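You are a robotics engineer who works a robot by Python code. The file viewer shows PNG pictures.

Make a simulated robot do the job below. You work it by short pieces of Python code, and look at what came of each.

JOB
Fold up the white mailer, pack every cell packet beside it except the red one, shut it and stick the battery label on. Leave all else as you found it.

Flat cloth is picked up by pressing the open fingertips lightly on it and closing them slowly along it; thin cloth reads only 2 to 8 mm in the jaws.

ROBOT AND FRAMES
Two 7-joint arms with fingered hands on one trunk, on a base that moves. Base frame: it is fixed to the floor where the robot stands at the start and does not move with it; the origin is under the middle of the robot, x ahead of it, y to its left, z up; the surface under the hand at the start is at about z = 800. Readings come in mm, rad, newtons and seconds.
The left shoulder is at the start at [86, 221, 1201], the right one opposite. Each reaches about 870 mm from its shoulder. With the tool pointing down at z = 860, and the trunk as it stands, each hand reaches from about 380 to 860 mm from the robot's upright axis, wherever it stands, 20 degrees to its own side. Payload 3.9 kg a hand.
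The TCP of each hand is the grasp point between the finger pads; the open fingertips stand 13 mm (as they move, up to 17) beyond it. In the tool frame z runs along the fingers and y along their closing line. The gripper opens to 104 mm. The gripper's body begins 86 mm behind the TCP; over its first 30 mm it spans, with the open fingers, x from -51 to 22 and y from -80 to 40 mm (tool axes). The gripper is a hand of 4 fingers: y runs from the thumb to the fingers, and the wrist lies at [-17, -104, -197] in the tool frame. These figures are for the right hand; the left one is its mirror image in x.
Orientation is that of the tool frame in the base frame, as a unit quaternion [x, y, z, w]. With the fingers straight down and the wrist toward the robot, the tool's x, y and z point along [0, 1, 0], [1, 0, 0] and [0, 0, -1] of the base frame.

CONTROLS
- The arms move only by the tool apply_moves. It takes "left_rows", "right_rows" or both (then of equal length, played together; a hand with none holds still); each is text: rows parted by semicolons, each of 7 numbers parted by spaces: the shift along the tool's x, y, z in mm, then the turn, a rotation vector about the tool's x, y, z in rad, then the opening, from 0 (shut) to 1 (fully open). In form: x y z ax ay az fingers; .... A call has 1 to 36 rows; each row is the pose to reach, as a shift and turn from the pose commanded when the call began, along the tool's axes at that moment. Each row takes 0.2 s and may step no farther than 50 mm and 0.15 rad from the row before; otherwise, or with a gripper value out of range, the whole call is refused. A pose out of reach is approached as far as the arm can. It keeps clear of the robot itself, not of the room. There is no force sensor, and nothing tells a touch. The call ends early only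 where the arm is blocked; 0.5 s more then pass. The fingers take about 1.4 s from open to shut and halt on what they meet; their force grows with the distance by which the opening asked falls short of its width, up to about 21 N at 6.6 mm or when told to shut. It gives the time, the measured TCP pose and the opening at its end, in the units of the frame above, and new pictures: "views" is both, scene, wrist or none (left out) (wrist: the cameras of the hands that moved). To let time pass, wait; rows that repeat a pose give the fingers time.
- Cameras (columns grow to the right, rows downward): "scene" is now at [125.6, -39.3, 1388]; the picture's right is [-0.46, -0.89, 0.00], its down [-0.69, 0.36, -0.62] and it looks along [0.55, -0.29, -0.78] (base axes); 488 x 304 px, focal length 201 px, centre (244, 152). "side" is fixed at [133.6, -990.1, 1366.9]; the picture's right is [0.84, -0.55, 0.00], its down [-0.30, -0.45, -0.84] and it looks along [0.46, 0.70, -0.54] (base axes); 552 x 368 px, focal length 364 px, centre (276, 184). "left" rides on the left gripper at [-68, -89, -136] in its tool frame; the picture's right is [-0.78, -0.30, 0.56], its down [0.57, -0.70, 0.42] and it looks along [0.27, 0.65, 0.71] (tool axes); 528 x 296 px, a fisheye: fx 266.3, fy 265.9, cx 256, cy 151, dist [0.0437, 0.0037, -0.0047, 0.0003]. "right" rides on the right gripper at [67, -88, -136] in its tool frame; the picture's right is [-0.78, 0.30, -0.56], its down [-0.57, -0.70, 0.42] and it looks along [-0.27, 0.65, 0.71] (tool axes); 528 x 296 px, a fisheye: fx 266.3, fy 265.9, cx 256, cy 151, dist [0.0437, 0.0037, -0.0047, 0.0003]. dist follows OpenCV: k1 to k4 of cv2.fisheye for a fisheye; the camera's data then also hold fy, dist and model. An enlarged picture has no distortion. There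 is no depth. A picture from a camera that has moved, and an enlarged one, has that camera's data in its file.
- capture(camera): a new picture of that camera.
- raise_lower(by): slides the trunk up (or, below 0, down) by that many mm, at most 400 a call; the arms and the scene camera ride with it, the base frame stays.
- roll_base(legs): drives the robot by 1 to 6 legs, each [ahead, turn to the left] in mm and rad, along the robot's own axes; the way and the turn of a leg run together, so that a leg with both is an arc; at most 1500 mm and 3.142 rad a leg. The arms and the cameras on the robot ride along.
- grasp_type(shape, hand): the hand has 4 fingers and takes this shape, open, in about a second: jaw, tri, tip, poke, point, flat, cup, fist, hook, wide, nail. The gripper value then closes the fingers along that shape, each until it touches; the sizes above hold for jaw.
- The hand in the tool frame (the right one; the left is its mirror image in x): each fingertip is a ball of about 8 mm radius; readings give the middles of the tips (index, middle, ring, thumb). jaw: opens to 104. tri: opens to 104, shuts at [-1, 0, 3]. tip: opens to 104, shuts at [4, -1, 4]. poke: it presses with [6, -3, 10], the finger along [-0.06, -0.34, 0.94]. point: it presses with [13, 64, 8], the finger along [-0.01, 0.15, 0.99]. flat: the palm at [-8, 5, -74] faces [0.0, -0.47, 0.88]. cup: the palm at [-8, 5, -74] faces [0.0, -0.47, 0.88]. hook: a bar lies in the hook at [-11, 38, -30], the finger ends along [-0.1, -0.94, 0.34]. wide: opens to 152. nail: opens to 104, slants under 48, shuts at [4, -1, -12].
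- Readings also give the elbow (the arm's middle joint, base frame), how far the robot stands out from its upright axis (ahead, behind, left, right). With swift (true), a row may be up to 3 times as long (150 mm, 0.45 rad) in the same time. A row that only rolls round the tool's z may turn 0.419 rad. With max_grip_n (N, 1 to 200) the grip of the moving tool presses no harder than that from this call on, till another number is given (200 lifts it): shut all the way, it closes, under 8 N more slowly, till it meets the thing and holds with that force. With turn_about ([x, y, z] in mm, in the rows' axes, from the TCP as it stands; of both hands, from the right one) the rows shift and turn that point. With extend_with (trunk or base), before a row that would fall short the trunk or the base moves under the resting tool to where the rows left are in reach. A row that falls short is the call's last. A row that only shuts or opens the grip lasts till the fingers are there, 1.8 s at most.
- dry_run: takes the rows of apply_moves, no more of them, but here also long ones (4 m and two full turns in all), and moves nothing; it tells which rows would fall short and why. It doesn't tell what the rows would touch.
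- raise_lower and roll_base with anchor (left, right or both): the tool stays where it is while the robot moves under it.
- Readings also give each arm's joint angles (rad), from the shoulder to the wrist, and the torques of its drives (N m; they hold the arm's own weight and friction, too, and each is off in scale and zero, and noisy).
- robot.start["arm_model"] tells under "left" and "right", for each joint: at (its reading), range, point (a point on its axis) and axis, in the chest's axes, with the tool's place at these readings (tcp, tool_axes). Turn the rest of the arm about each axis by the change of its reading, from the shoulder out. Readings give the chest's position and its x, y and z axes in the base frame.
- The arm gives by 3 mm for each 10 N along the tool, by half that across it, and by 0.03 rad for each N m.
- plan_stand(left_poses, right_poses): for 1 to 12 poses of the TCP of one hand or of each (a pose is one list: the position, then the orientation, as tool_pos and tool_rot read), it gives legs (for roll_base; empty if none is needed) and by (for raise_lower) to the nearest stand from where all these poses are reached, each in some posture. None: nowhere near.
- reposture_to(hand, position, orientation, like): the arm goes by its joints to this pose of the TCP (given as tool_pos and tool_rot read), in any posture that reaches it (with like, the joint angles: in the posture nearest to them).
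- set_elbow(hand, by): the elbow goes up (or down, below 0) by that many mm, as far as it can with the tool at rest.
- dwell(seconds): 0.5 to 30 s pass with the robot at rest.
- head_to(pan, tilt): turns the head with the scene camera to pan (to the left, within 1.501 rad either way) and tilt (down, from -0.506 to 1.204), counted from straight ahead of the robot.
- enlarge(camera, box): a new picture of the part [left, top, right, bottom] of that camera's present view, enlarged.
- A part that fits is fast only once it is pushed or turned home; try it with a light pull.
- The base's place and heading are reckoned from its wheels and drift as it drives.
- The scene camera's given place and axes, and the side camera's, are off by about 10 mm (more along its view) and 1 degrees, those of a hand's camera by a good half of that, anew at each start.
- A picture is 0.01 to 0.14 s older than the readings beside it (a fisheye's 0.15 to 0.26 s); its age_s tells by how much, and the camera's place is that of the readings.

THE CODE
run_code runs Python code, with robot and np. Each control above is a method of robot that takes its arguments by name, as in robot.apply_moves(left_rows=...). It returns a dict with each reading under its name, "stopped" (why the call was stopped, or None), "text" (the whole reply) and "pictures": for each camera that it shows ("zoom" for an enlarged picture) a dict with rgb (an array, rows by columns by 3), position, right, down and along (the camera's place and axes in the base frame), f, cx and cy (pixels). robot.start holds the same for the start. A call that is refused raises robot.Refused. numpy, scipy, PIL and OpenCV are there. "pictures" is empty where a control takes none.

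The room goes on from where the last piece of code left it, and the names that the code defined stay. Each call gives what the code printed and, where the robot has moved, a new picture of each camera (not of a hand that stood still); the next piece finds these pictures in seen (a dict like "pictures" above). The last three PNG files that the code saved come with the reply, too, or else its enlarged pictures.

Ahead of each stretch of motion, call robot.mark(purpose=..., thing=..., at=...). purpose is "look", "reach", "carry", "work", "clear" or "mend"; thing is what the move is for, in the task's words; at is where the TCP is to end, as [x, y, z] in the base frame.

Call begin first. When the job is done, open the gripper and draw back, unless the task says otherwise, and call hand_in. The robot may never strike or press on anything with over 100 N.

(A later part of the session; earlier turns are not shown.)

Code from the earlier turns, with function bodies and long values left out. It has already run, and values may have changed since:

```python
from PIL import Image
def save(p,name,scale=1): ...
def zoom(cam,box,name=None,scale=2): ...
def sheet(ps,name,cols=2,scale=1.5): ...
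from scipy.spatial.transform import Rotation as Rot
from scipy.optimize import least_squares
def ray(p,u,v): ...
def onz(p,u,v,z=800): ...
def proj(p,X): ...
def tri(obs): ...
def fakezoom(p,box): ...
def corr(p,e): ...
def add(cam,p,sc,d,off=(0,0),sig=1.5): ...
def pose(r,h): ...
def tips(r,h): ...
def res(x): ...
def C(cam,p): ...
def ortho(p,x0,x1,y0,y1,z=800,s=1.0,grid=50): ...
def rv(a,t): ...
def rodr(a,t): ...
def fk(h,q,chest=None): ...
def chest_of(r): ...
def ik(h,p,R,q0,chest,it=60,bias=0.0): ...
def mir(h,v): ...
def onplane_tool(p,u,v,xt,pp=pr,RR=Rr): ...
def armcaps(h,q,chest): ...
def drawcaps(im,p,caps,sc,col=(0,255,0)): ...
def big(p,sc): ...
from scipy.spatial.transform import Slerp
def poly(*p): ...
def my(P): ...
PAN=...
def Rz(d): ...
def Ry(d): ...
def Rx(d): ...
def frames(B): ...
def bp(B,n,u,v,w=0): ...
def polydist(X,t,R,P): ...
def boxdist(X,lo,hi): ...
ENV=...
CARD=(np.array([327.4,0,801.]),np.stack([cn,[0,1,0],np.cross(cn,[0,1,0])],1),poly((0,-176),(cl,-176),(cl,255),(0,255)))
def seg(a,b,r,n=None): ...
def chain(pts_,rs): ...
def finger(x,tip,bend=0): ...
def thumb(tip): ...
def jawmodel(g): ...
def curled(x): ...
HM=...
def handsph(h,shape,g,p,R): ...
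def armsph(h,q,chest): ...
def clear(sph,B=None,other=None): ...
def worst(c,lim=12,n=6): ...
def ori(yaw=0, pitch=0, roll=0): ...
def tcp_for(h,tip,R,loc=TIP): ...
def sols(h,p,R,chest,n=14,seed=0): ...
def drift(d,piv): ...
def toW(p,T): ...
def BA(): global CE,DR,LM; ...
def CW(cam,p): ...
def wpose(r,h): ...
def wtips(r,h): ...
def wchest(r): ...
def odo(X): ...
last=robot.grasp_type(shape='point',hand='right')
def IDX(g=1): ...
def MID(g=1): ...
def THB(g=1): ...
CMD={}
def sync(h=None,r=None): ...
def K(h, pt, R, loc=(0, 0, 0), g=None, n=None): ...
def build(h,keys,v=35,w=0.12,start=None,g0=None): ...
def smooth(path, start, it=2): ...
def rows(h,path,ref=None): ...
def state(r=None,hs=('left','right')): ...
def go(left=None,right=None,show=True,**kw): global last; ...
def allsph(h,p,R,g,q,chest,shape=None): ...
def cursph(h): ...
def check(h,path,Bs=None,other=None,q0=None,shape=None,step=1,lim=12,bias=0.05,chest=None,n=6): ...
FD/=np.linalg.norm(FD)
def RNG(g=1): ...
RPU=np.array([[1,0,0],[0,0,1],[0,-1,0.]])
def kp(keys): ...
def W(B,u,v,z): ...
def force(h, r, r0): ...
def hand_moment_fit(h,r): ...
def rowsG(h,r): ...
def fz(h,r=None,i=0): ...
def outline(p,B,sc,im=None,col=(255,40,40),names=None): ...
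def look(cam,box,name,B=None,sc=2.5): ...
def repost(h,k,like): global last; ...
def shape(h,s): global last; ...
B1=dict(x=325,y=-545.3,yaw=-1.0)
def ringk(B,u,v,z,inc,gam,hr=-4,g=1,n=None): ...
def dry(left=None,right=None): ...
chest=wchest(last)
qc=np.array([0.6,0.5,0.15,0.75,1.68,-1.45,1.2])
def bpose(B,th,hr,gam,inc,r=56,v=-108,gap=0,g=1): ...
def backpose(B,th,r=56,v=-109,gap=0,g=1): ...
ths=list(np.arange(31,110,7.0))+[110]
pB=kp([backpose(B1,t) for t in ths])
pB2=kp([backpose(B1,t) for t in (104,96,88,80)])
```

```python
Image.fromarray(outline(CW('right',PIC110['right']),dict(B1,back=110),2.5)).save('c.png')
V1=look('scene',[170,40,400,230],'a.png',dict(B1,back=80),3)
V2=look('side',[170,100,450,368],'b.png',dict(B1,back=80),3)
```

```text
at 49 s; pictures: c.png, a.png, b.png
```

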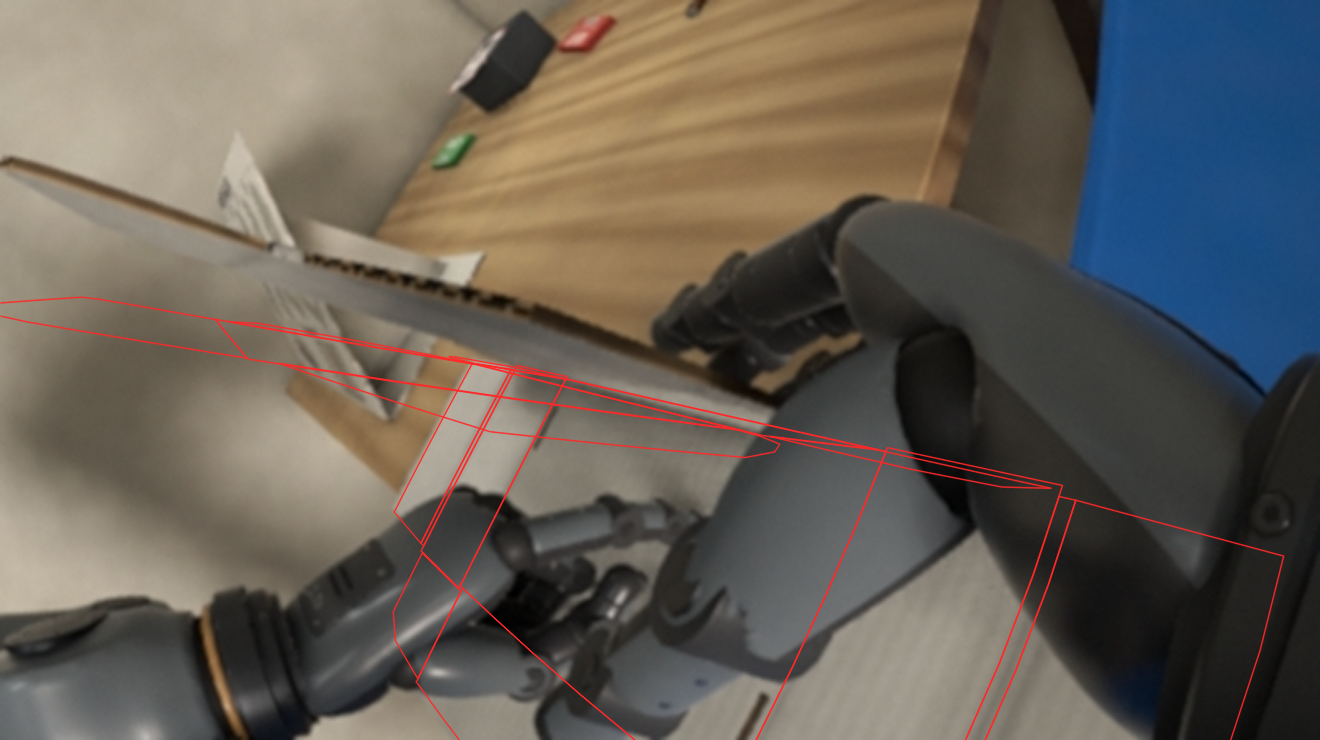

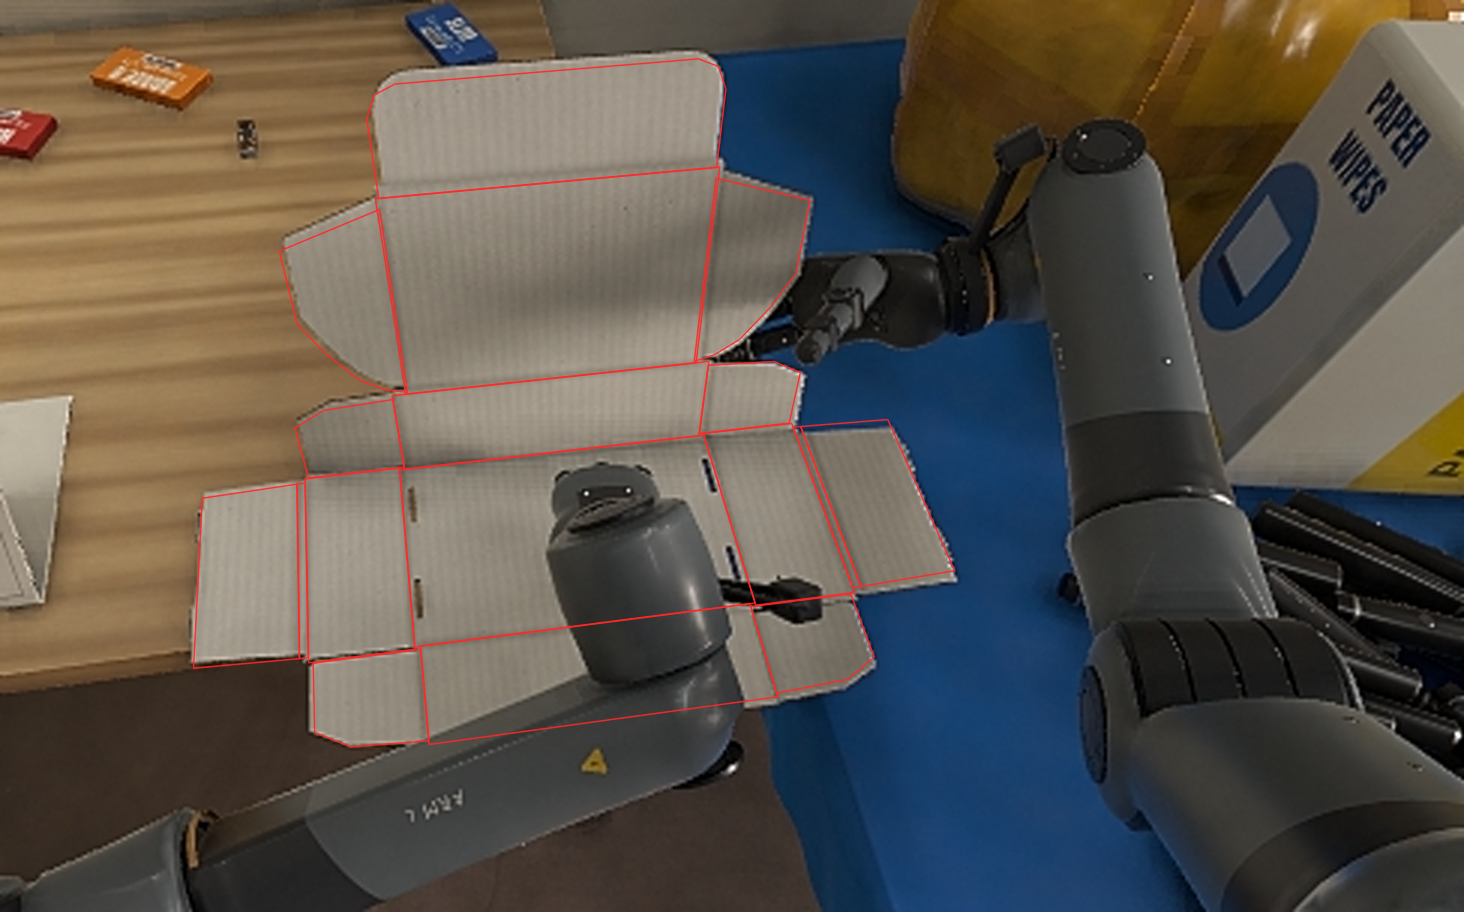

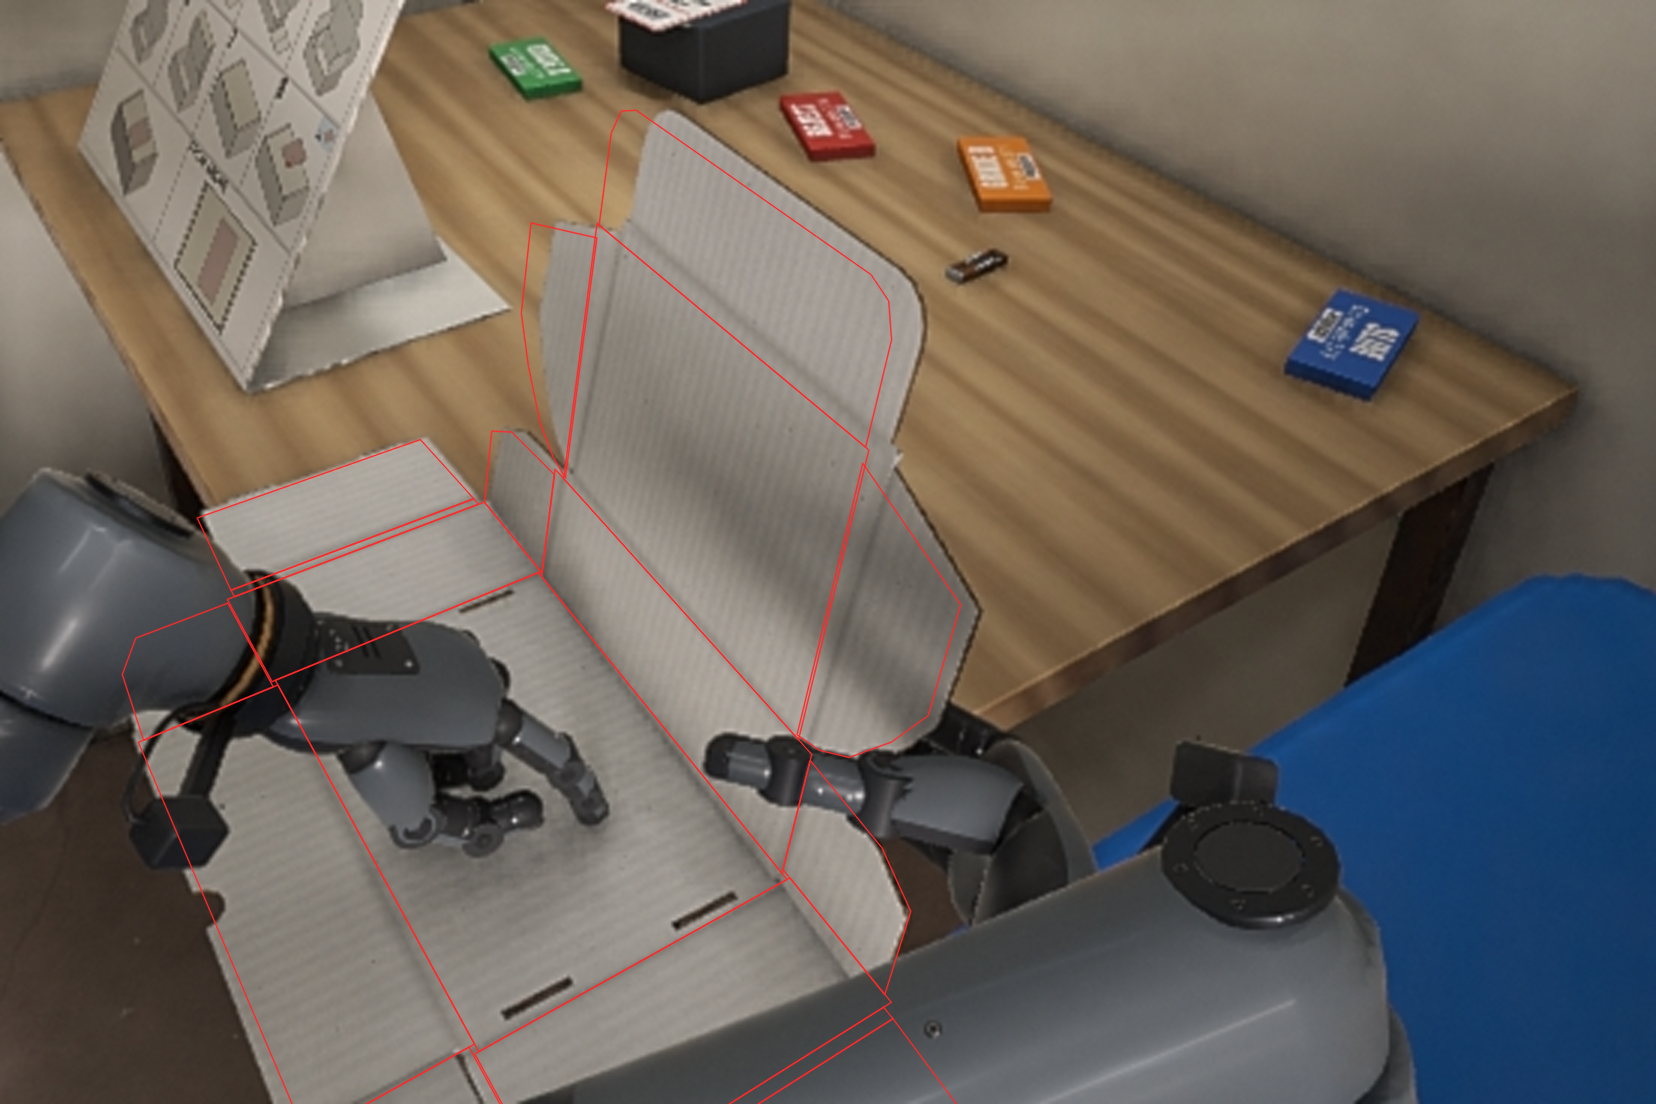

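```python
FEAT={'slotLF0':('base',-55.5,112),'slotLF1':('base',-24.5,112),'slotLB0':('base',24.7,112),'slotLB1':('base',55.6,112),'slotRF0':('base',-55.5,-112),'slotRF1':('base',-24.5,-112),'slotRB0':('base',24.7,-112),'slotRB1':('base',55.6,-112),
'inLF':('inL',-70,265.5),'inLB':('inL',70,265.5),'inRF':('inR',-70,-265.5),'inRB':('inR',70,-265.5),
'outLF':('outL',-77,190),'outLB':('outL',77,190),'outRF':('outR',-77,-190),'outRB':('outR',77,-190),
'earBL':('earBL',128,186.5),'earBR':('earBR',128,-186.5),'earFL':('earFL',-128,186.5),'earFR':('earFR',-128,-186.5),
'earBL2':('earBL',140,164),'earBR2':('earBR',140,-164),'earFL2':('earFL',-140,164),'earFR2':('earFR',-140,-164),
'dustL':('dustL',266,169),'dustR':('dustR',266,-169),'dustL2':('dustL',213,169),'dustR2':('dustR',213,-169),'lidL':('lid',295.5,107),'lidR':('lid',295.5,-107),
'frontL':('front',-145.5,116),'frontR':('front',-145.5,-116),'backL':('back',146,116),'backR':('back',146,-116),'notchL':('front',-145.5,10),'notchR':('front',-145.5,-10),
'baseFL':('base',-76.5,117),'baseFR':('base',-76.5,-117),'baseBL':('base',76.5,117),'baseBR':('base',76.5,-117),'tuckL':('tuck',354,97),'tuckR':('tuck',354,-97)}
def fit(B,free,*views):
    def res(x):
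        Bx=dict(B,**dict(zip(free,x)));F=frames(Bx);o=[]
        for p,d in views:
            for k,uv in d.items():
                n,u,v=FEAT[k];t,R=F[n];o.append(proj(p,t+R@np.array([u,v,0.7]))[0]*p['sc']-uv)
        return np.r_[np.concatenate(o)/2,(x-x0)/60]
    x0=np.array([B.get(k,0.) for k in free],float);s=least_squares(res,x0,loss='soft_l1')
    Bx=dict(B,**{k:round(float(v),1) for k,v in zip(free,s.x)})
    ks=[k for p,d in views for k in d];e=s.fun[:2*len(ks)].reshape(-1,2)*2
    print({k:Bx[k] for k in free},'rms px %.1f'%np.sqrt((e**2).mean()),[(k,a.round().tolist()) for k,a in zip(ks,e) if np.abs(a).max()>6]);return Bx
B=fit(dict(B1,back=78),['x','y','yaw','back','lid','earBR','dustR'],(V2,{'lidR':(900,455),'dustR':(979,610),'earBR':(910,913),'dustL':(555,222),'earBL':(500,429),'slotLB0':(461,609),'slotLB1':(512,592),'slotRB0':(674,926),'slotRB1':(735,896),'slotRF0':(504,1015),'slotRF1':(571,982)}),(V1,{'inLB':(204,492),'inLF':(192,662),'inRF':(956,580),'dustL':(281,239),'dustR':(812,197),'earBL':(296,425),'earBR':(804,374)}))
pB2=kp([backpose(B1,t) for t in (73,66,59,52)])
if dry(right=pB2):
    go(right=pB2)
    V2=look('side',[170,100,450,368],'b.png',B,3)
```

```text
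{'x': 323.1, 'y': -544.8, 'yaw': -2.3, 'back': 78.4, 'lid': -3.9, 'earBR': -3.2, 'dustR': 0.6} rms px 1.4 []
dry: every row is in reach
right tcp [ 428.5 -682.6  903.1] err [-0.3 -1.  -0.5] rot err [ 0.4  0.1 -0. ] w 102.8 q [ 0.5   0.41  0.33  0.97  1.65 -1.64  0.88] el [65.7, -761.6, 981.9] 
   tips [[473.2, -660.7, 873.3], [456.8, -656.8, 856.1], [440.0, -656.1, 840.0], [390.4, -702.4, 945.6]] loc [[12.4, 56.5, 4.1], [-11.5, 59.4, 3.8], [-34.6, 60.1, 1.0], [0.3, -60.4, 1.5]] tau [13.55, 8.54, 1.84, 8.9, 1.22, -0.11, -0.09]
chest z 1193.8 clock 50.7 stopped None
at 51 s; pictures: scene, right, left, side, b.png
```

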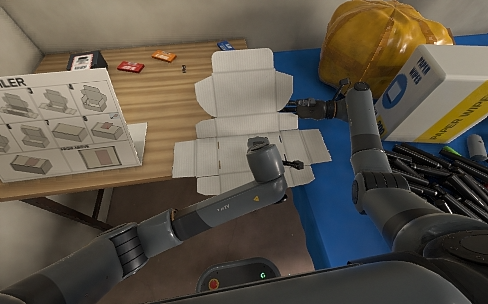

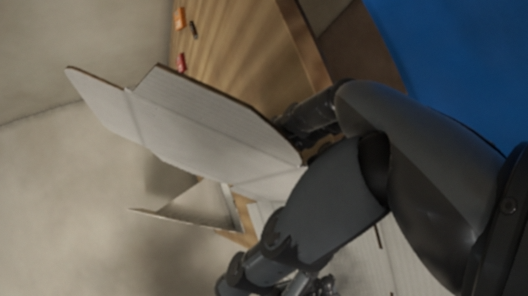

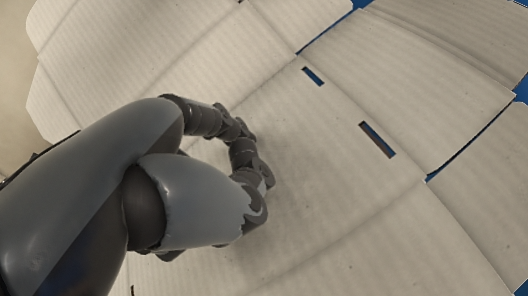

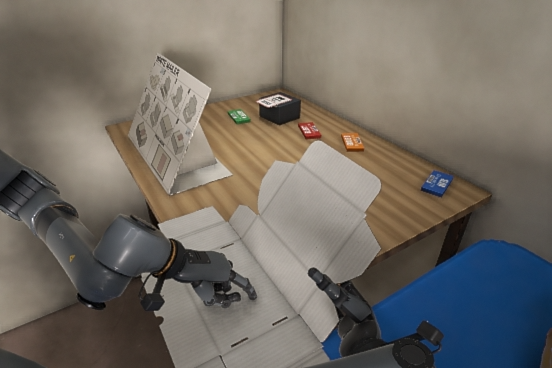

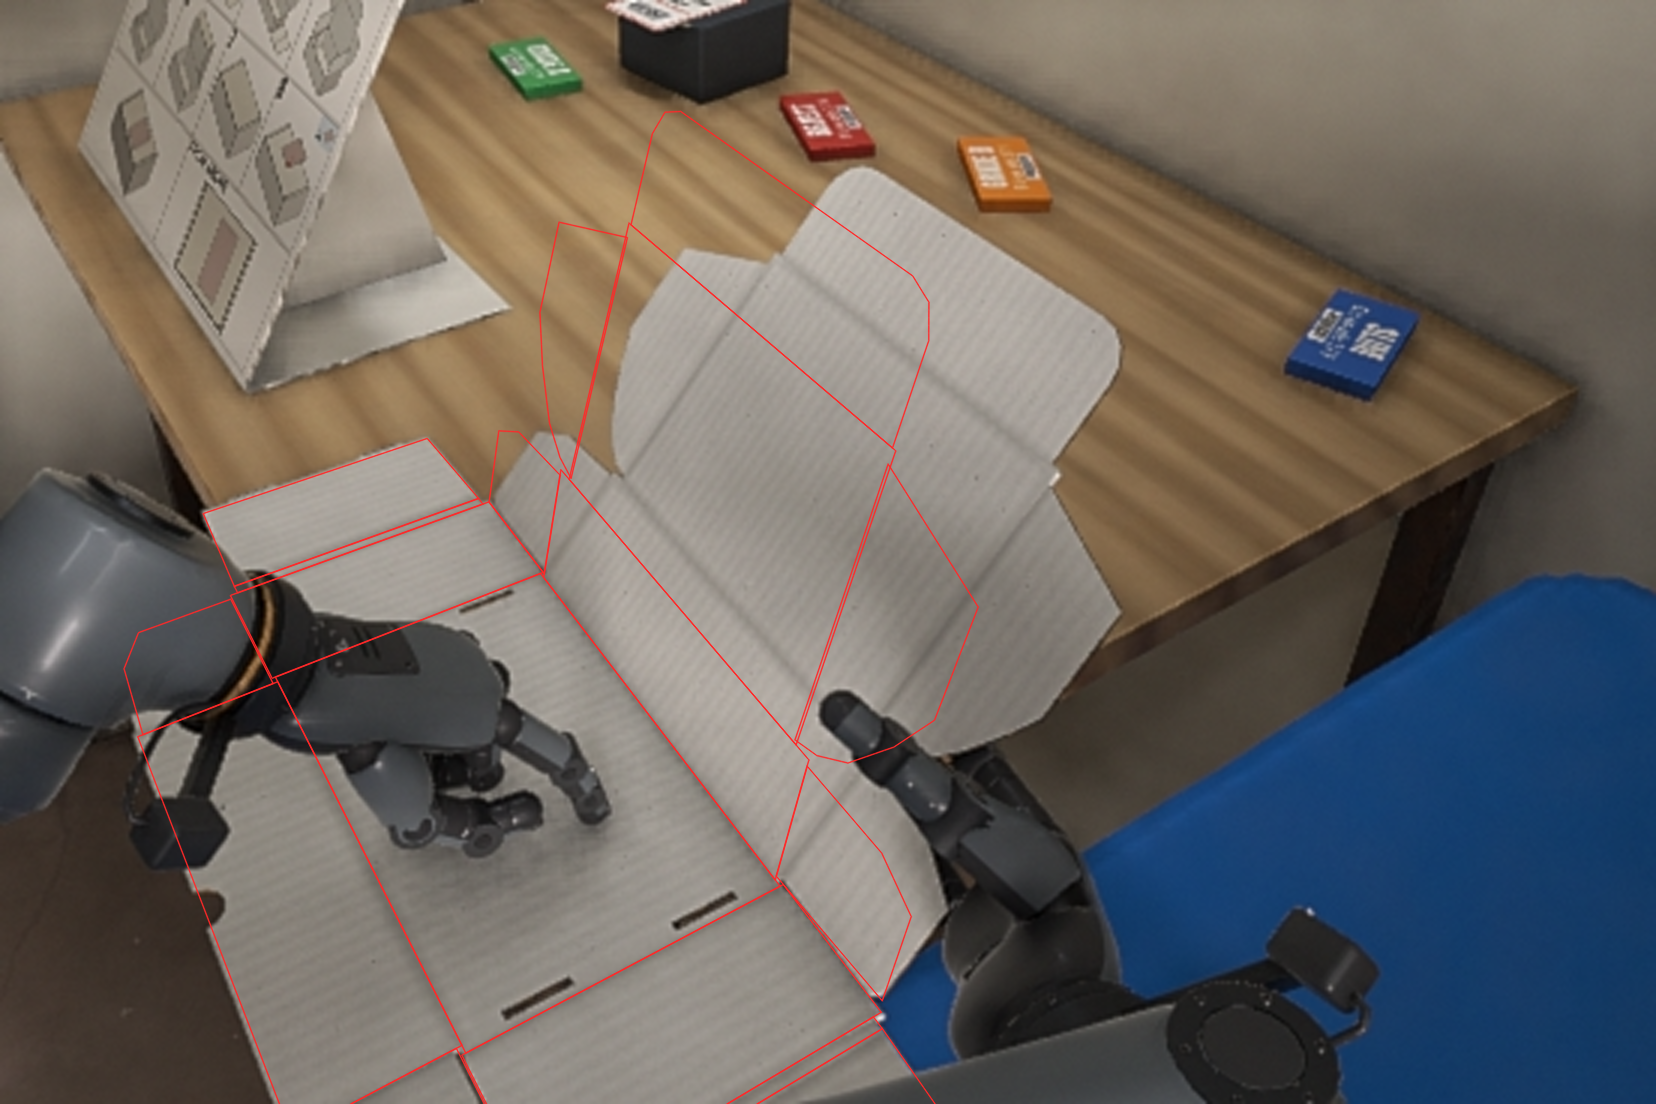

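```python
B=fit(dict(B,back=55),['back','lid','earBR','dustR'],(V2,{'lidR':(1058,476),'dustR':(1121,613),'dustR2':(1041,719),'earBR':(949,906),'dustL':(685,249),'earBL':(538,432),'lidL':(776,255)}))
def tipgap(h,B,names):
    F=frames(B)
    for n in names: print(n,'tip centres to panel',(polydist(wtips(last,h),*F[n],PAN[n][3])).round(1))
tipgap('right',B,['back','lid','earBR','dustR'])
V3=look('right',[180,40,400,260],'a.png',B,2)
```

```text
{'back': 48.6, 'lid': 0.9, 'earBR': -0.0, 'dustR': 0.9} rms px 2.1 []
back tip centres to panel [ 35.7  14.3   7.6 109.2]
lid tip centres to panel [ 12.1   9.9  13.6 106.7]
earBR tip centres to panel [ 39.3  18.6  10.6 103.8]
dustR tip centres to panel [11.3  9.8 15.  93.9]
at 51 s; pictures: a.png
```

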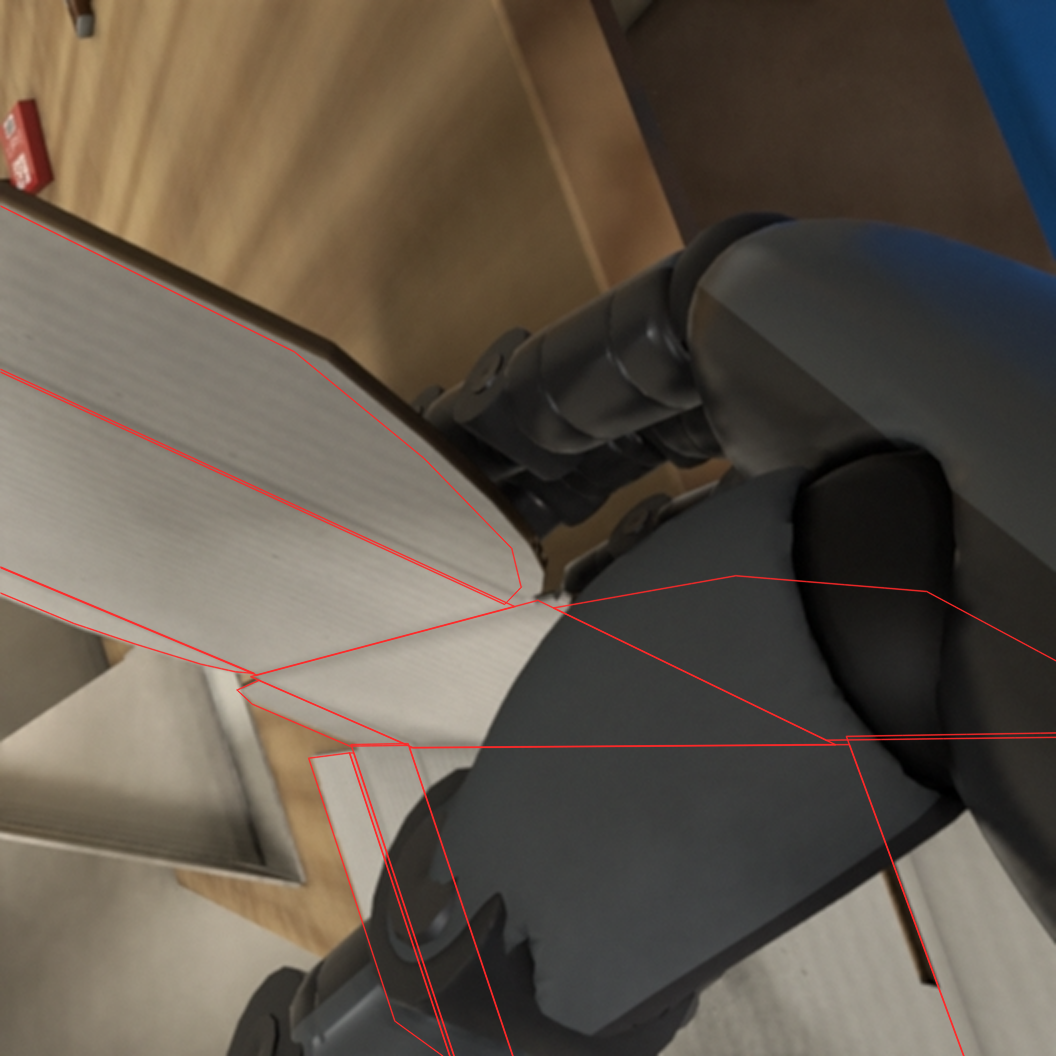

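```python
LOG=[]
def backpose(B,th,r=56,v=-109,gap=0,g=1):
    return bpose(B,th,np.interp(th,[0,30,60,90,135],[-4,22,46,69,100]),np.interp(th,[0,24,35,50,70,90],[-20,-16,-14,-8,6,20]),np.interp(th,[0,32,55,80],[22,21,21,25]),r,v,gap,g)
pB2=kp([backpose(B1,t) for t in (45,38,31,24)])
robot.mark(purpose="look",thing="white mailer's back wall (how far it springs back)",at=odo(pB2[-1][0]))
if dry(right=pB2):
    go(right=pB2);print(fz('right',i=2))
    V2=look('side',[170,100,450,368],'b.png',dict(B,back=22),3)
```

```text
dry: every row is in reach
right tcp [ 462.1 -687.3  876.4] err [-0.9  0.1 -0.9] rot err [ 0.6  0.1 -0.1] w 102.8 q [ 0.54  0.4   0.32  0.87  1.6  -1.55  1.23] el [68.6, -760.1, 988.1] 
   tips [[494.8, -667.1, 833.1], [474.2, -659.7, 823.8], [452.1, -656.3, 817.2], [440.2, -707.2, 929.1]] loc [[12.1, 56.5, 4.5], [-11.5, 59.4, 3.8], [-34.6, 58.1, 0.5], [0.3, -60.4, 1.5]] tau [13.16, 8.36, 1.98, 9.09, 0.94, 0.07, -0.01]
chest z 1193.8 clock 51.9 stopped None
resid [-0.1  -0.07 -0.3 ] Jz [ 0.24 -0.02  0.01] Fz -0.5
at 52 s; pictures: scene, right, side, b.png
```

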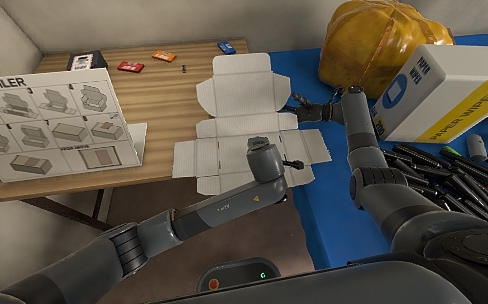

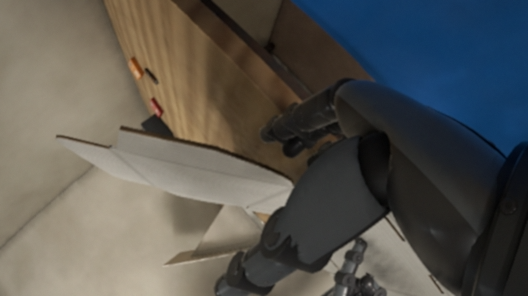

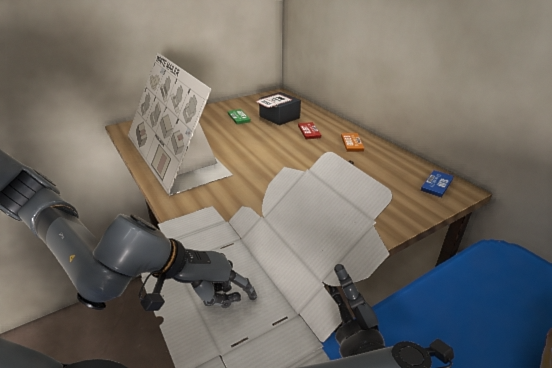

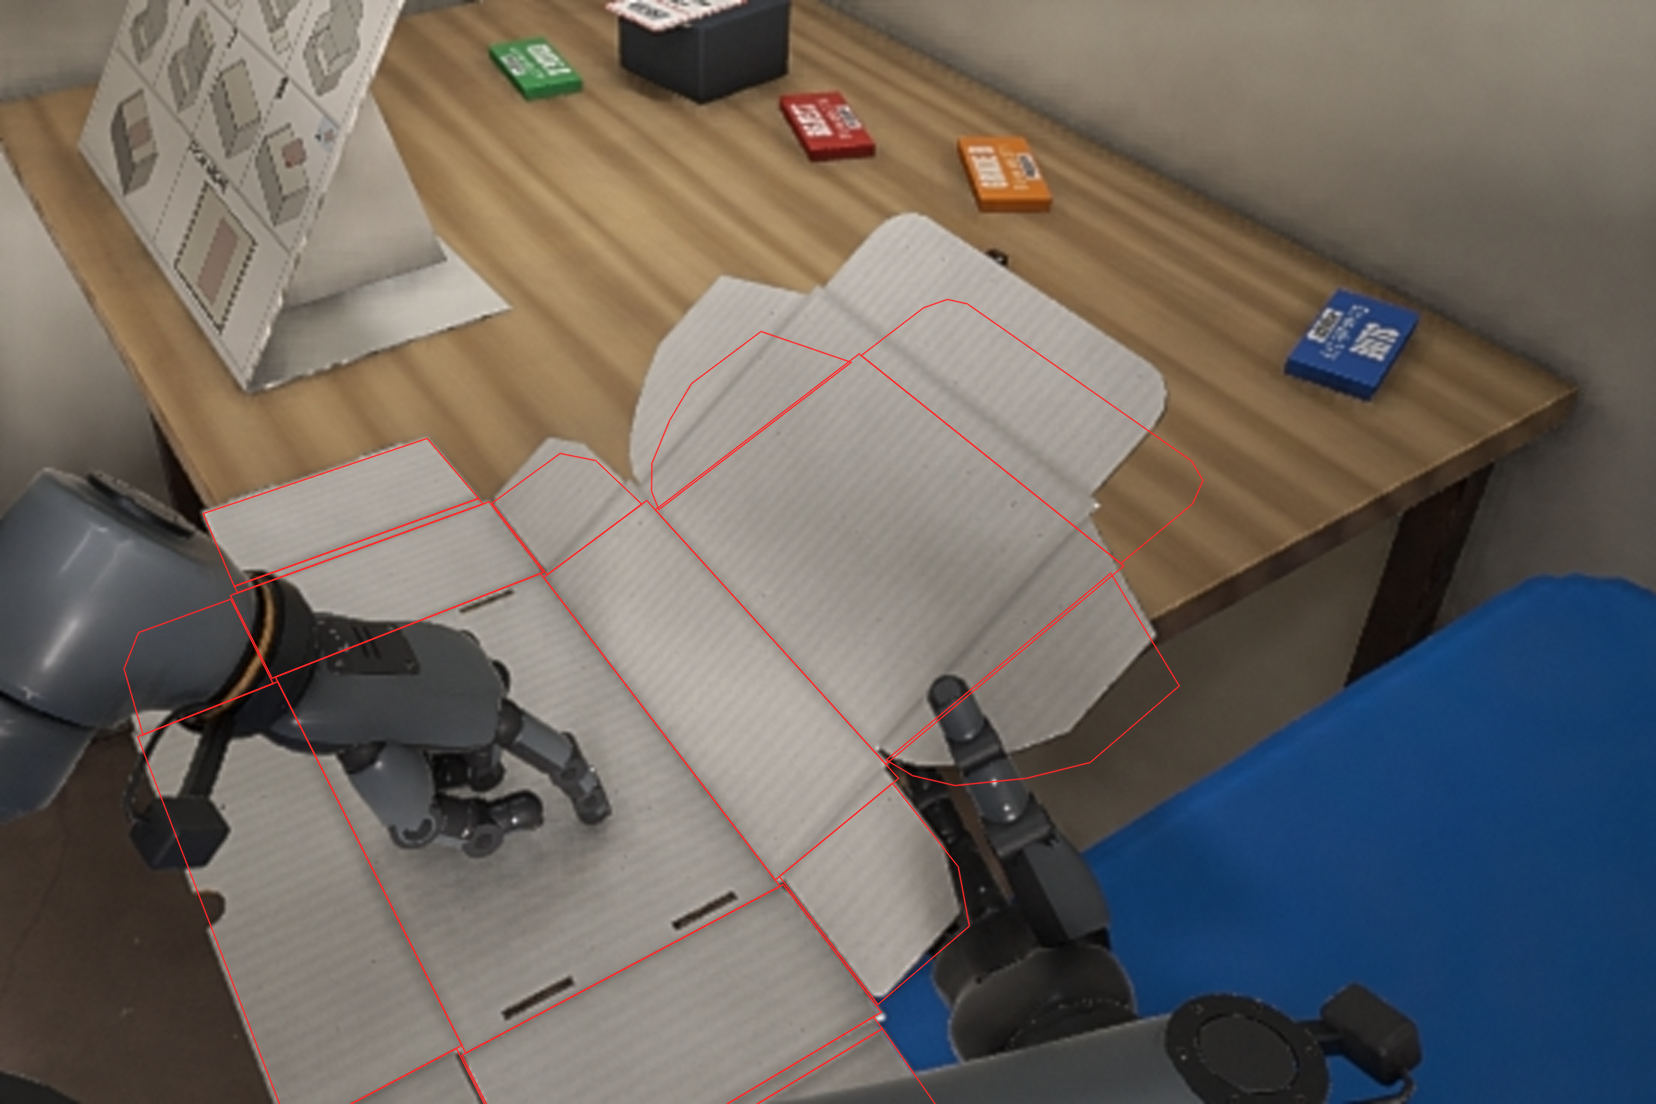

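```python
B=fit(dict(B,back=40),['back','lid','earBR','dustR','dustL','earBL'],(V2,{'lidR':(1099,505),'dustR':(1155,636),'dustR2':(1070,730),'earBR':(957,910),'dustL':(722,276),'earBL':(548,437),'lidL':(821,287),'backR':(887,765)}))
tipgap('right',B,['back','lid'])
```

```text
{'back': 36.2, 'lid': 2.6, 'earBR': 4.0, 'dustR': 2.3, 'dustL': 2.6, 'earBL': 2.4} rms px 0.7 []
back tip centres to panel [43.6 28.8 20.2 94.8]
lid tip centres to panel [35.7 28.5 25.  88.1]
at 52 s; pictures: none, as the robot has not moved
```

```python
from scipy.sparse import lil_matrix
def shoulder(h): 
    return fk(h,last[h+'_joint angles'],wchest(last))[2][1]
def handflat(h,shp,g):
    M=jawmodel(g) if shp=='jaw' else HM[shp]
    A=np.vstack([np.array(v) for v in M.values()]+[np.array(seg([-17,-104,-197],[-17,-74,-157],50,3))])
    return mir(h,A[:,:3]),A[:,3]
def optimize(h,Bs,R_init,posf,loc,gs,x_init,x_lo,x_hi,other=None,shp='jaw',fix0=True,fixN=False,mg=6,wx=0.08,wR=6,near=26,envs=('table','blue','wipes','pens','bag','leg'),reach=(300,590),skip=(),touch=()):
    N=len(Bs);nx=len(x_init[0]);d=3+nx;sh=shoulder(h);Fs=[frames(B) for B in Bs]
    locs=[mir(h,loc(g) if callable(loc) else loc) for g in gs];HS=[handflat(h,shp,g) for g in gs]
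    oth=None if other is None else np.vstack([np.c_[X,r] for X,r in other.values()])
    def pose_i(i,z):
        R=Rot.from_rotvec(z[:3]).as_matrix()@R_init[i];return posf(i,z[3:])-R@locs[i],R
    def pen(i,z):
        p,R=pose_i(i,z);L,r=HS[i];X=L@R.T+p;dl=np.linalg.norm(L-locs[i],axis=1);m=np.clip((dl-10)/near,0,1)*(mg+1.5)-1.5
        dm=np.min([polydist(X,*Fs[i][n],PAN[n][3])-r-(np.minimum(m,-1.5) if n in touch else m) for n in PAN if n not in skip],0)
        de=np.min([boxdist(X,*ENV[n]) for n in envs]+[polydist(X,*CARD)-12],0)-r-mg
        if oth is not None: de=np.minimum(de,(np.linalg.norm(X[:,None]-oth[:,:3],axis=2)-oth[:,3]).min(1)-r-10)
        w=np.linalg.norm(p+R@mir(h,[-17,-104,-197])-sh)
        return np.r_[np.minimum(np.minimum(dm,de),0),max(0,w-reach[1])*.3+max(0,reach[0]-w)*.3]
    m=len(pen(0,np.r_[np.zeros(3),x_init[0]]))
    def res(x):
        z=x.reshape(N,d);o=[pen(i,z[i]) for i in range(N)];Rs=[pose_i(i,z[i])[1] for i in range(N)]
        dv=np.array([Rot.from_matrix(b@a.T).as_rotvec() for a,b in zip(Rs[:-1],Rs[1:])])
        o+=[(np.diff(dv,axis=0)*150).ravel(),(np.diff(z[:,3:],2,axis=0)*.6).ravel()]
        wgt=np.ones((N,1));wgt[0]=60 if fix0 else 1;wgt[-1]=60 if fixN else 1
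        o+=[(z[:,:3]*wR*wgt).ravel(),((z[:,3:]-x_init)*wx*wgt).ravel()]
        return np.concatenate(o)
    Sp=lil_matrix((N*m+(N-2)*d+N*d,N*d));k=0
    for i in range(N): Sp[k:k+m,i*d:(i+1)*d]=1;k+=m
    for w_ in (3,nx):
        for i in range(N-2): Sp[k:k+w_,i*d:(i+3)*d]=1;k+=w_
    for w_ in (3,nx):
        for i in range(N): Sp[k:k+w_,i*d:(i+1)*d]=1;k+=w_
    x_init=np.array(x_init,float)
    x0=np.c_[np.zeros((N,3)),x_init].ravel();lo=np.tile(np.r_[[-2]*3,x_lo],N);hi=np.tile(np.r_[[2]*3,x_hi],N)
    s=least_squares(res,np.clip(x0,lo+1e-3,hi-1e-3),bounds=(lo,hi),jac_sparsity=Sp,x_scale=np.tile(np.r_[[.1]*3,[10]*nx],N),max_nfev=40,diff_step=None)
    z=s.x.reshape(N,d);print('cost %.1f'%s.cost,'x',z[:,3:].round().tolist())
    return [(*pose_i(i,z[i]),gs[i]) for i in range(N)]
def slerp(ts,Rs,t): return list(Slerp(ts,Rot.from_matrix(np.array(Rs)))(np.clip(t,ts[0],ts[-1])).as_matrix())
B2=dict(x=B['x'],y=B['y'],yaw=B['yaw'])
ths=np.array([36,44,52,60,67,74,80,86,91,96,101,105,109,113,117,120,123.])
Ri=slerp([0,6,11,16],[backpose(B2,36)['R'],backpose(B2,80)['R'],ori(90,30,-40)@np.eye(3),ori(85,5,0)],np.arange(17))
Bs=[dict(B2,back=t) for t in ths]
xi=np.c_[np.interp(ths,[36,70,110],[56,60,90]),np.interp(ths,[36,100,123],[-108,-108,-90])]
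import time;t0=time.time()
pO=optimize('right',Bs,Ri,lambda i,x:bp(Bs[i],'back',75.3+x[0],x[1],-8.5),RNG,[1]*17,xi,[50,-125],[105,-70],other=cursph('left'),touch=('earBR','back','lid','dustR'),reach=(300,600))
print(time.time()-t0)
q=check('right',pO,Bs,cursph('left'),lim=6,n=6)
dry(right=pO)
```

```text
cost 765.3 x [[56.0, -108.0], [58.0, -110.0], [60.0, -111.0], [62.0, -112.0], [64.0, -113.0], [67.0, -115.0], [70.0, -117.0], [73.0, -119.0], [77.0, -121.0], [81.0, -124.0], [85.0, -125.0], [89.0, -125.0], [93.0, -122.0], [97.0, -118.0], [100.0, -114.0], [103.0, -109.0], [105.0, -105.0]]
95.3133180141449
0 [ 444. -687.  890.] [ 0.4  0.4  0.3  1.   1.7 -1.5  1.1]  palm/earBR:-6 ring/earBR:-3 ring/back:-1 mid/dustR:1 mid/earBR:3 mid/lid:3
1 [ 438. -685.  900.] [ 0.5  0.4  0.3  1.   1.7 -1.6  1. ]  ring/earBR:-3 palm/earBR:-2 ring/back:-1 mid/dustR:3 mid/lid:4 mid/earBR:6
2 [ 430. -682.  908.] [ 0.5  0.5  0.2  1.1  1.7 -1.6  1. ]  ring/earBR:-2 ring/back:-1 palm/earBR:1 mid/dustR:4 mid/lid:5
3 [ 420. -680.  916.] [ 0.5  0.5  0.2  1.1  1.7 -1.6  0.9]  ring/back:-1 ring/earBR:-1 mid/dustR:5 ring/lid:5 mid/lid:5 ring/dustR:6
4 [ 409. -678.  922.] [ 0.5  0.6  0.1  1.1  1.7 -1.6  0.8]  ring/back:-1 ring/earBR:-1 ring/dustR:4 ring/lid:4 mid/dustR:5 mid/lid:5
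5 [ 396. -677.  926.] [ 0.5  0.6  0.1  1.2  1.8 -1.6  0.7]  ring/earBR:-1 ring/back:-1 ring/dustR:3 mid/dustR:4 mid/lid:4 ring/lid:4
6 [ 381. -678.  928.] [ 0.5  0.6  0.   1.2  1.8 -1.6  0.5]  ring/earBR:-1 ring/back:-1 ring/dustR:1 mid/dustR:2 mid/lid:2 ring/lid:5
7 [ 364. -680.  926.] [ 0.4  0.7  0.   1.3  1.8 -1.6  0.3]  mid/dustR:-1 mid/lid:-1 ring/dustR:-0 ring/back:0 ring/earBR:1 index/lid:1
8 [ 347. -683.  919.] [ 0.3  0.7  0.   1.4  1.8 -1.6  0.1]  index/lid:-7 mid/dustR:-5 mid/lid:-4 index/dustR:-4 ring/dustR:-1 ring/back:3
9 [ 331. -689.  907.] [ 0.2  0.7  0.   1.6  1.8 -1.5 -0.2]  index/dustR:-10 mid/dustR:-9 index/lid:-5 mid/lid:-4 ring/dustR:-1 palm/dustR:2
10 [ 320. -694.  890.] [ 0.1  0.7  0.1  1.7  1.8 -1.4 -0.5]  mid/dustR:-10 index/dustR:-5 ring/dustR:-1 palm/dustR:-0 mid/lid:-0 index/lid:5
11 [ 317. -698.  874.] [ 0.1  0.7  0.1  1.7  1.8 -1.4 -0.8]  mid/dustR:-7 ring/dustR:-1 mid/lid:3
12 [ 319. -702.  862.] [ 0.   0.6  0.2  1.7  1.8 -1.4 -1.2]  ring/dustR:-1 mid/dustR:-1 mid/lid:5
13 [ 324. -705.  855.] [ 0.   0.6  0.2  1.6  1.8 -1.4 -1.5]  ring/dustR:-2 mid/dustR:2
14 [ 330. -707.  851.] [ 0.1  0.6  0.2  1.6  1.9 -1.5 -1.7]  ring/dustR:-2 ring/lid:3 mid/dustR:3 thumb/inR:6
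15 [ 340. -707.  850.] [ 0.1  0.6  0.1  1.5  1.9 -1.6 -2. ]  ring/dustR:-2 ring/lid:-0 mid/dustR:1 palm/dustR:6
16 [ 349. -705.  851.] [ 0.2  0.7  0.1  1.5  1.9 -1.6 -2.2]  ring/dustR:-3 mid/dustR:-2 ring/lid:-1 palm/dustR:4 mid/lid:5
dry: right hand would fall short: row 15, 16 (row 15: joint 3, 6, 7 at its end (1 is at the shoulder); short by 1.0 mm and 0.262 rad; another posture of the arm reaches the last pose; with extend_with the robot looks for a place from which the rows are in reach)
right fingertips at the last pose, as now bent (base frame): [[317.0, -657.0, 860.0], [332.0, -651.0, 876.0], [348.0, -649.0, 894.0], [383.0, -750.0, 831.0]]
at 52 s; pictures: scene, side
```

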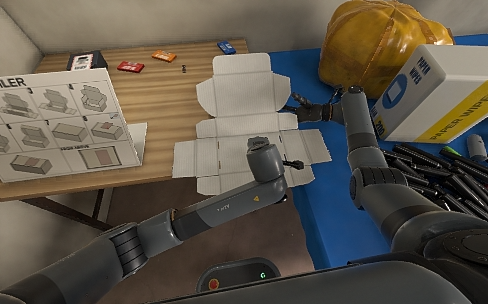

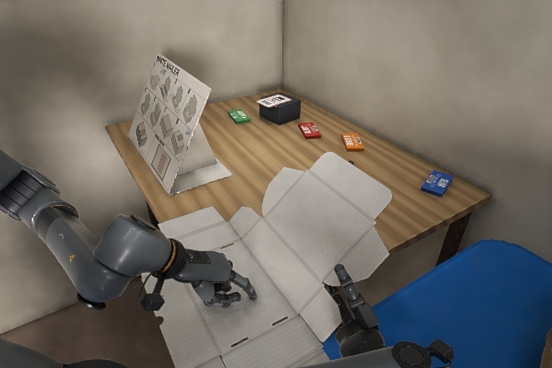

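```python
def unit(v): v=np.array(v,float);return v/np.linalg.norm(v)
def frame_fn(f,n,ft=FD,nt=np.array([0,-FD[2],FD[1]])):
    f=unit(f);n=unit(n-(n@f)*f);return np.stack([n,f,np.cross(n,f)],1)@np.stack([nt,ft,np.cross(nt,ft)],1).T
def lidpose(B,th,phi,eps,rho,r,v,gap=0):
    Rw=Rz(B['yaw'])@Ry(-th);er,ev,en=Rw.T;a,e,o=np.radians([phi,eps,rho])
    f=np.cos(e)*(np.cos(a)*ev-np.sin(a)*er)+np.sin(e)*en;n0=unit(en-(en@f)*f);w=-(np.sin(a)*ev+np.cos(a)*er)
    return K('right',bp(dict(B,back=th),'back',75.3+r,v,-(7.5+gap)),frame_fn(f,np.cos(o)*n0+np.sin(o)*w),IDX(),g=1,n=1)
TT=[36,55,72,90,104,116,124]
def lp(th,gap=0):
    I=lambda a:np.interp(th,TT,a)
    return lidpose(B2,th,I([-12,-4,14,38,52,56,56]),I([1,2,4,7,10,16,22]),I([-3,0,3,14,50,82,92]),I([102,104,106,108,108,106,102]),I([-122,-121,-122,-124,-124,-118,-108]),gap)
ths=[30,36,43,50,57,63,69,74,79,83,87,91,94,97,100,103,106,109,112,115,118,121,124]
pO=kp([lp(36,6)]+[lp(t) for t in ths[1:]]);Bs=[dict(B2,back=max(t,36)) for t in ths]
def maxstep(h,path):
    P=[CMD[h]]+path;return max(np.linalg.norm(b[0]-a[0]) for a,b in zip(P[:-1],P[1:])).round(1),max(Rot.from_matrix(a[1].T@b[1]).magnitude() for a,b in zip(P[:-1],P[1:])).round(3)
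print(maxstep('right',pO))
q=check('right',pO,Bs,cursph('left'),lim=5,n=6)
dry(right=pO)
```

```text
Traceback (most recent call last):
  File "code42", line 17, in <module>
    print(maxstep('right',pO))
          ~~~~~~~^^^^^^^^^^^^
  File "code42", line 16, in maxstep
    P=[CMD[h]]+path;return max(np.linalg.norm(b[0]-a[0]) for a,b in zip(P[:-1],P[1:])).round(1),max(Rot.from_matrix(a[1].T@b[1]).magnitude() for a,b in zip(P[:-1],P[1:])).round(3)
                                                                                                ^^^^^^^^^^^^^^^^^^^^^^^^^^^^^^^^^^^^^^^^^^^^^^^^^^^^^^^^^^^^^^^^^^^^^^^^^^^^^^^^
AttributeError: 'float' object has no attribute 'round'
at 52 s; pictures: none, as the robot has not moved
```

```python
def maxstep(h,path,start=None):
    P=[start or CMD[h]]+path;return round(float(max(np.linalg.norm(b[0]-a[0]) for a,b in zip(P[:-1],P[1:]))),1),round(float(max(Rot.from_matrix(a[1].T@b[1]).magnitude() for a,b in zip(P[:-1],P[1:]))),3)
def densify(h,path,Bs=None,start=None,v=45,w=.135):
    P=[(*(start or CMD[h])[:2],path[0][2])]+list(path);o=[];ob=[]
    for i,(a,b) in enumerate(zip(P[:-1],P[1:])):
        d=Rot.from_matrix(a[1].T@b[1]).as_rotvec();n=max(1,int(np.ceil(max(np.linalg.norm(b[0]-a[0])/v,np.linalg.norm(d)/w))))
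        for k in range(1,n+1):
            o.append((a[0]+(b[0]-a[0])*k/n,a[1]@Rot.from_rotvec(d*k/n).as_matrix(),a[2]+(b[2]-a[2])*k/n));ob.append(Bs[i] if Bs else None)
    return (o,ob) if Bs else o
print(maxstep('right',pO))
q=check('right',pO,Bs,cursph('left'),lim=5,n=6)
dry(right=pO)
```

```text
(26.2, 0.287)
0 [ 439. -694.  887.] [ 0.5  0.4  0.3  0.9  1.7 -1.6  1. ]  mid/dustR:2 ring/earBR:3 ring/back:3 palm/earBR:3 index/dustR:4
1 [ 436. -694.  892.] [ 0.5  0.4  0.3  1.   1.7 -1.6  1. ]  mid/dustR:-4 ring/earBR:-3 ring/back:-3 index/dustR:-2 mid/back:1 mid/earBR:2
2 [ 425. -694.  896.] [ 0.5  0.4  0.3  1.   1.7 -1.6  0.8]  mid/dustR:-3 ring/earBR:-2 index/dustR:-2 ring/back:-2 mid/back:2 mid/earBR:4
3 [ 414. -694.  900.] [ 0.5  0.5  0.3  1.   1.8 -1.6  0.7]  mid/dustR:-3 index/dustR:-2 ring/earBR:-2 ring/back:-0 mid/back:3
4 [ 403. -694.  903.] [ 0.5  0.5  0.3  1.   1.8 -1.6  0.6]  index/dustR:-2 mid/dustR:-2 ring/earBR:-1 ring/back:3 mid/back:4
5 [ 394. -696.  906.] [ 0.5  0.5  0.2  1.   1.8 -1.6  0.5]  index/dustR:-2 mid/dustR:-2 ring/earBR:0
6 [ 385. -698.  908.] [ 0.4  0.6  0.2  1.1  1.8 -1.6  0.4]  index/dustR:-2 mid/dustR:-1 ring/earBR:1
7 [ 377. -700.  909.] [ 0.4  0.6  0.1  1.2  1.8 -1.6  0.3]  index/dustR:-2 mid/dustR:-1 ring/earBR:3
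8 [ 369. -703.  908.] [ 0.4  0.7  0.1  1.3  1.8 -1.6  0.2]  index/dustR:-2 mid/dustR:0
9 [ 363. -705.  908.] [ 0.4  0.7  0.   1.4  1.8 -1.6  0.1]  index/dustR:-2 mid/dustR:1
10 [ 357. -707.  908.] [ 0.3  0.8  0.   1.4  1.7 -1.5  0. ]  index/dustR:-2 mid/dustR:2
11 [ 352. -710.  906.] [ 0.3  0.8  0.   1.5  1.7 -1.5 -0. ]  index/dustR:-2 mid/dustR:4
12 [ 351. -714.  902.] [ 0.3  0.8 -0.   1.5  1.7 -1.5 -0.2]  index/dustR:-2
13 [ 351. -718.  898.] [ 0.3  0.8 -0.   1.6  1.7 -1.4 -0.4]  index/dustR:-2
14 [ 352. -722.  896.] [ 0.3  0.8 -0.   1.6  1.7 -1.4 -0.5]  index/dustR:-2
15 [ 353. -725.  895.] [ 0.3  0.9 -0.   1.6  1.7 -1.4 -0.7]  index/dustR:-2
16 [ 356. -727.  893.] [ 0.3  0.9 -0.1  1.6  1.7 -1.4 -0.8]  index/dustR:-2
17 [ 359. -727.  892.] [ 0.3  0.9 -0.1  1.6  1.8 -1.4 -1. ]  index/dustR:-2
18 [ 363. -726.  892.] [ 0.3  0.9 -0.1  1.6  1.8 -1.5 -1.2]  index/dustR:-2
19 [ 366. -724.  892.] [ 0.4  0.9 -0.1  1.6  1.8 -1.5 -1.3]  index/dustR:-2
20 [ 367. -720.  892.] [ 0.4  0.9 -0.2  1.6  1.8 -1.5 -1.4]  index/dustR:-2 index/lid:3
21 [ 368. -715.  890.] [ 0.4  0.9 -0.2  1.6  1.8 -1.5 -1.5]  index/dustR:-2 index/lid:0
22 [ 368. -709.  889.] [ 0.4  0.9 -0.2  1.6  1.8 -1.5 -1.6]  index/dustR:-2 index/lid:-2
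dry: right hand would fall short: row 21, 22, 23 (row 21: joint 3, 7 at its end (1 is at the shoulder); short by 2.0 mm and 0.471 rad; another posture of the arm reaches the last pose; with extend_with the robot looks for a place from which the rows are in reach)
right fingertips at the last pose, as now bent (base frame): [[347.0, -654.0, 890.0], [369.0, -648.0, 897.0], [390.0, -644.0, 907.0], [386.0, -765.0, 879.0]]
at 52 s; pictures: scene, side
```

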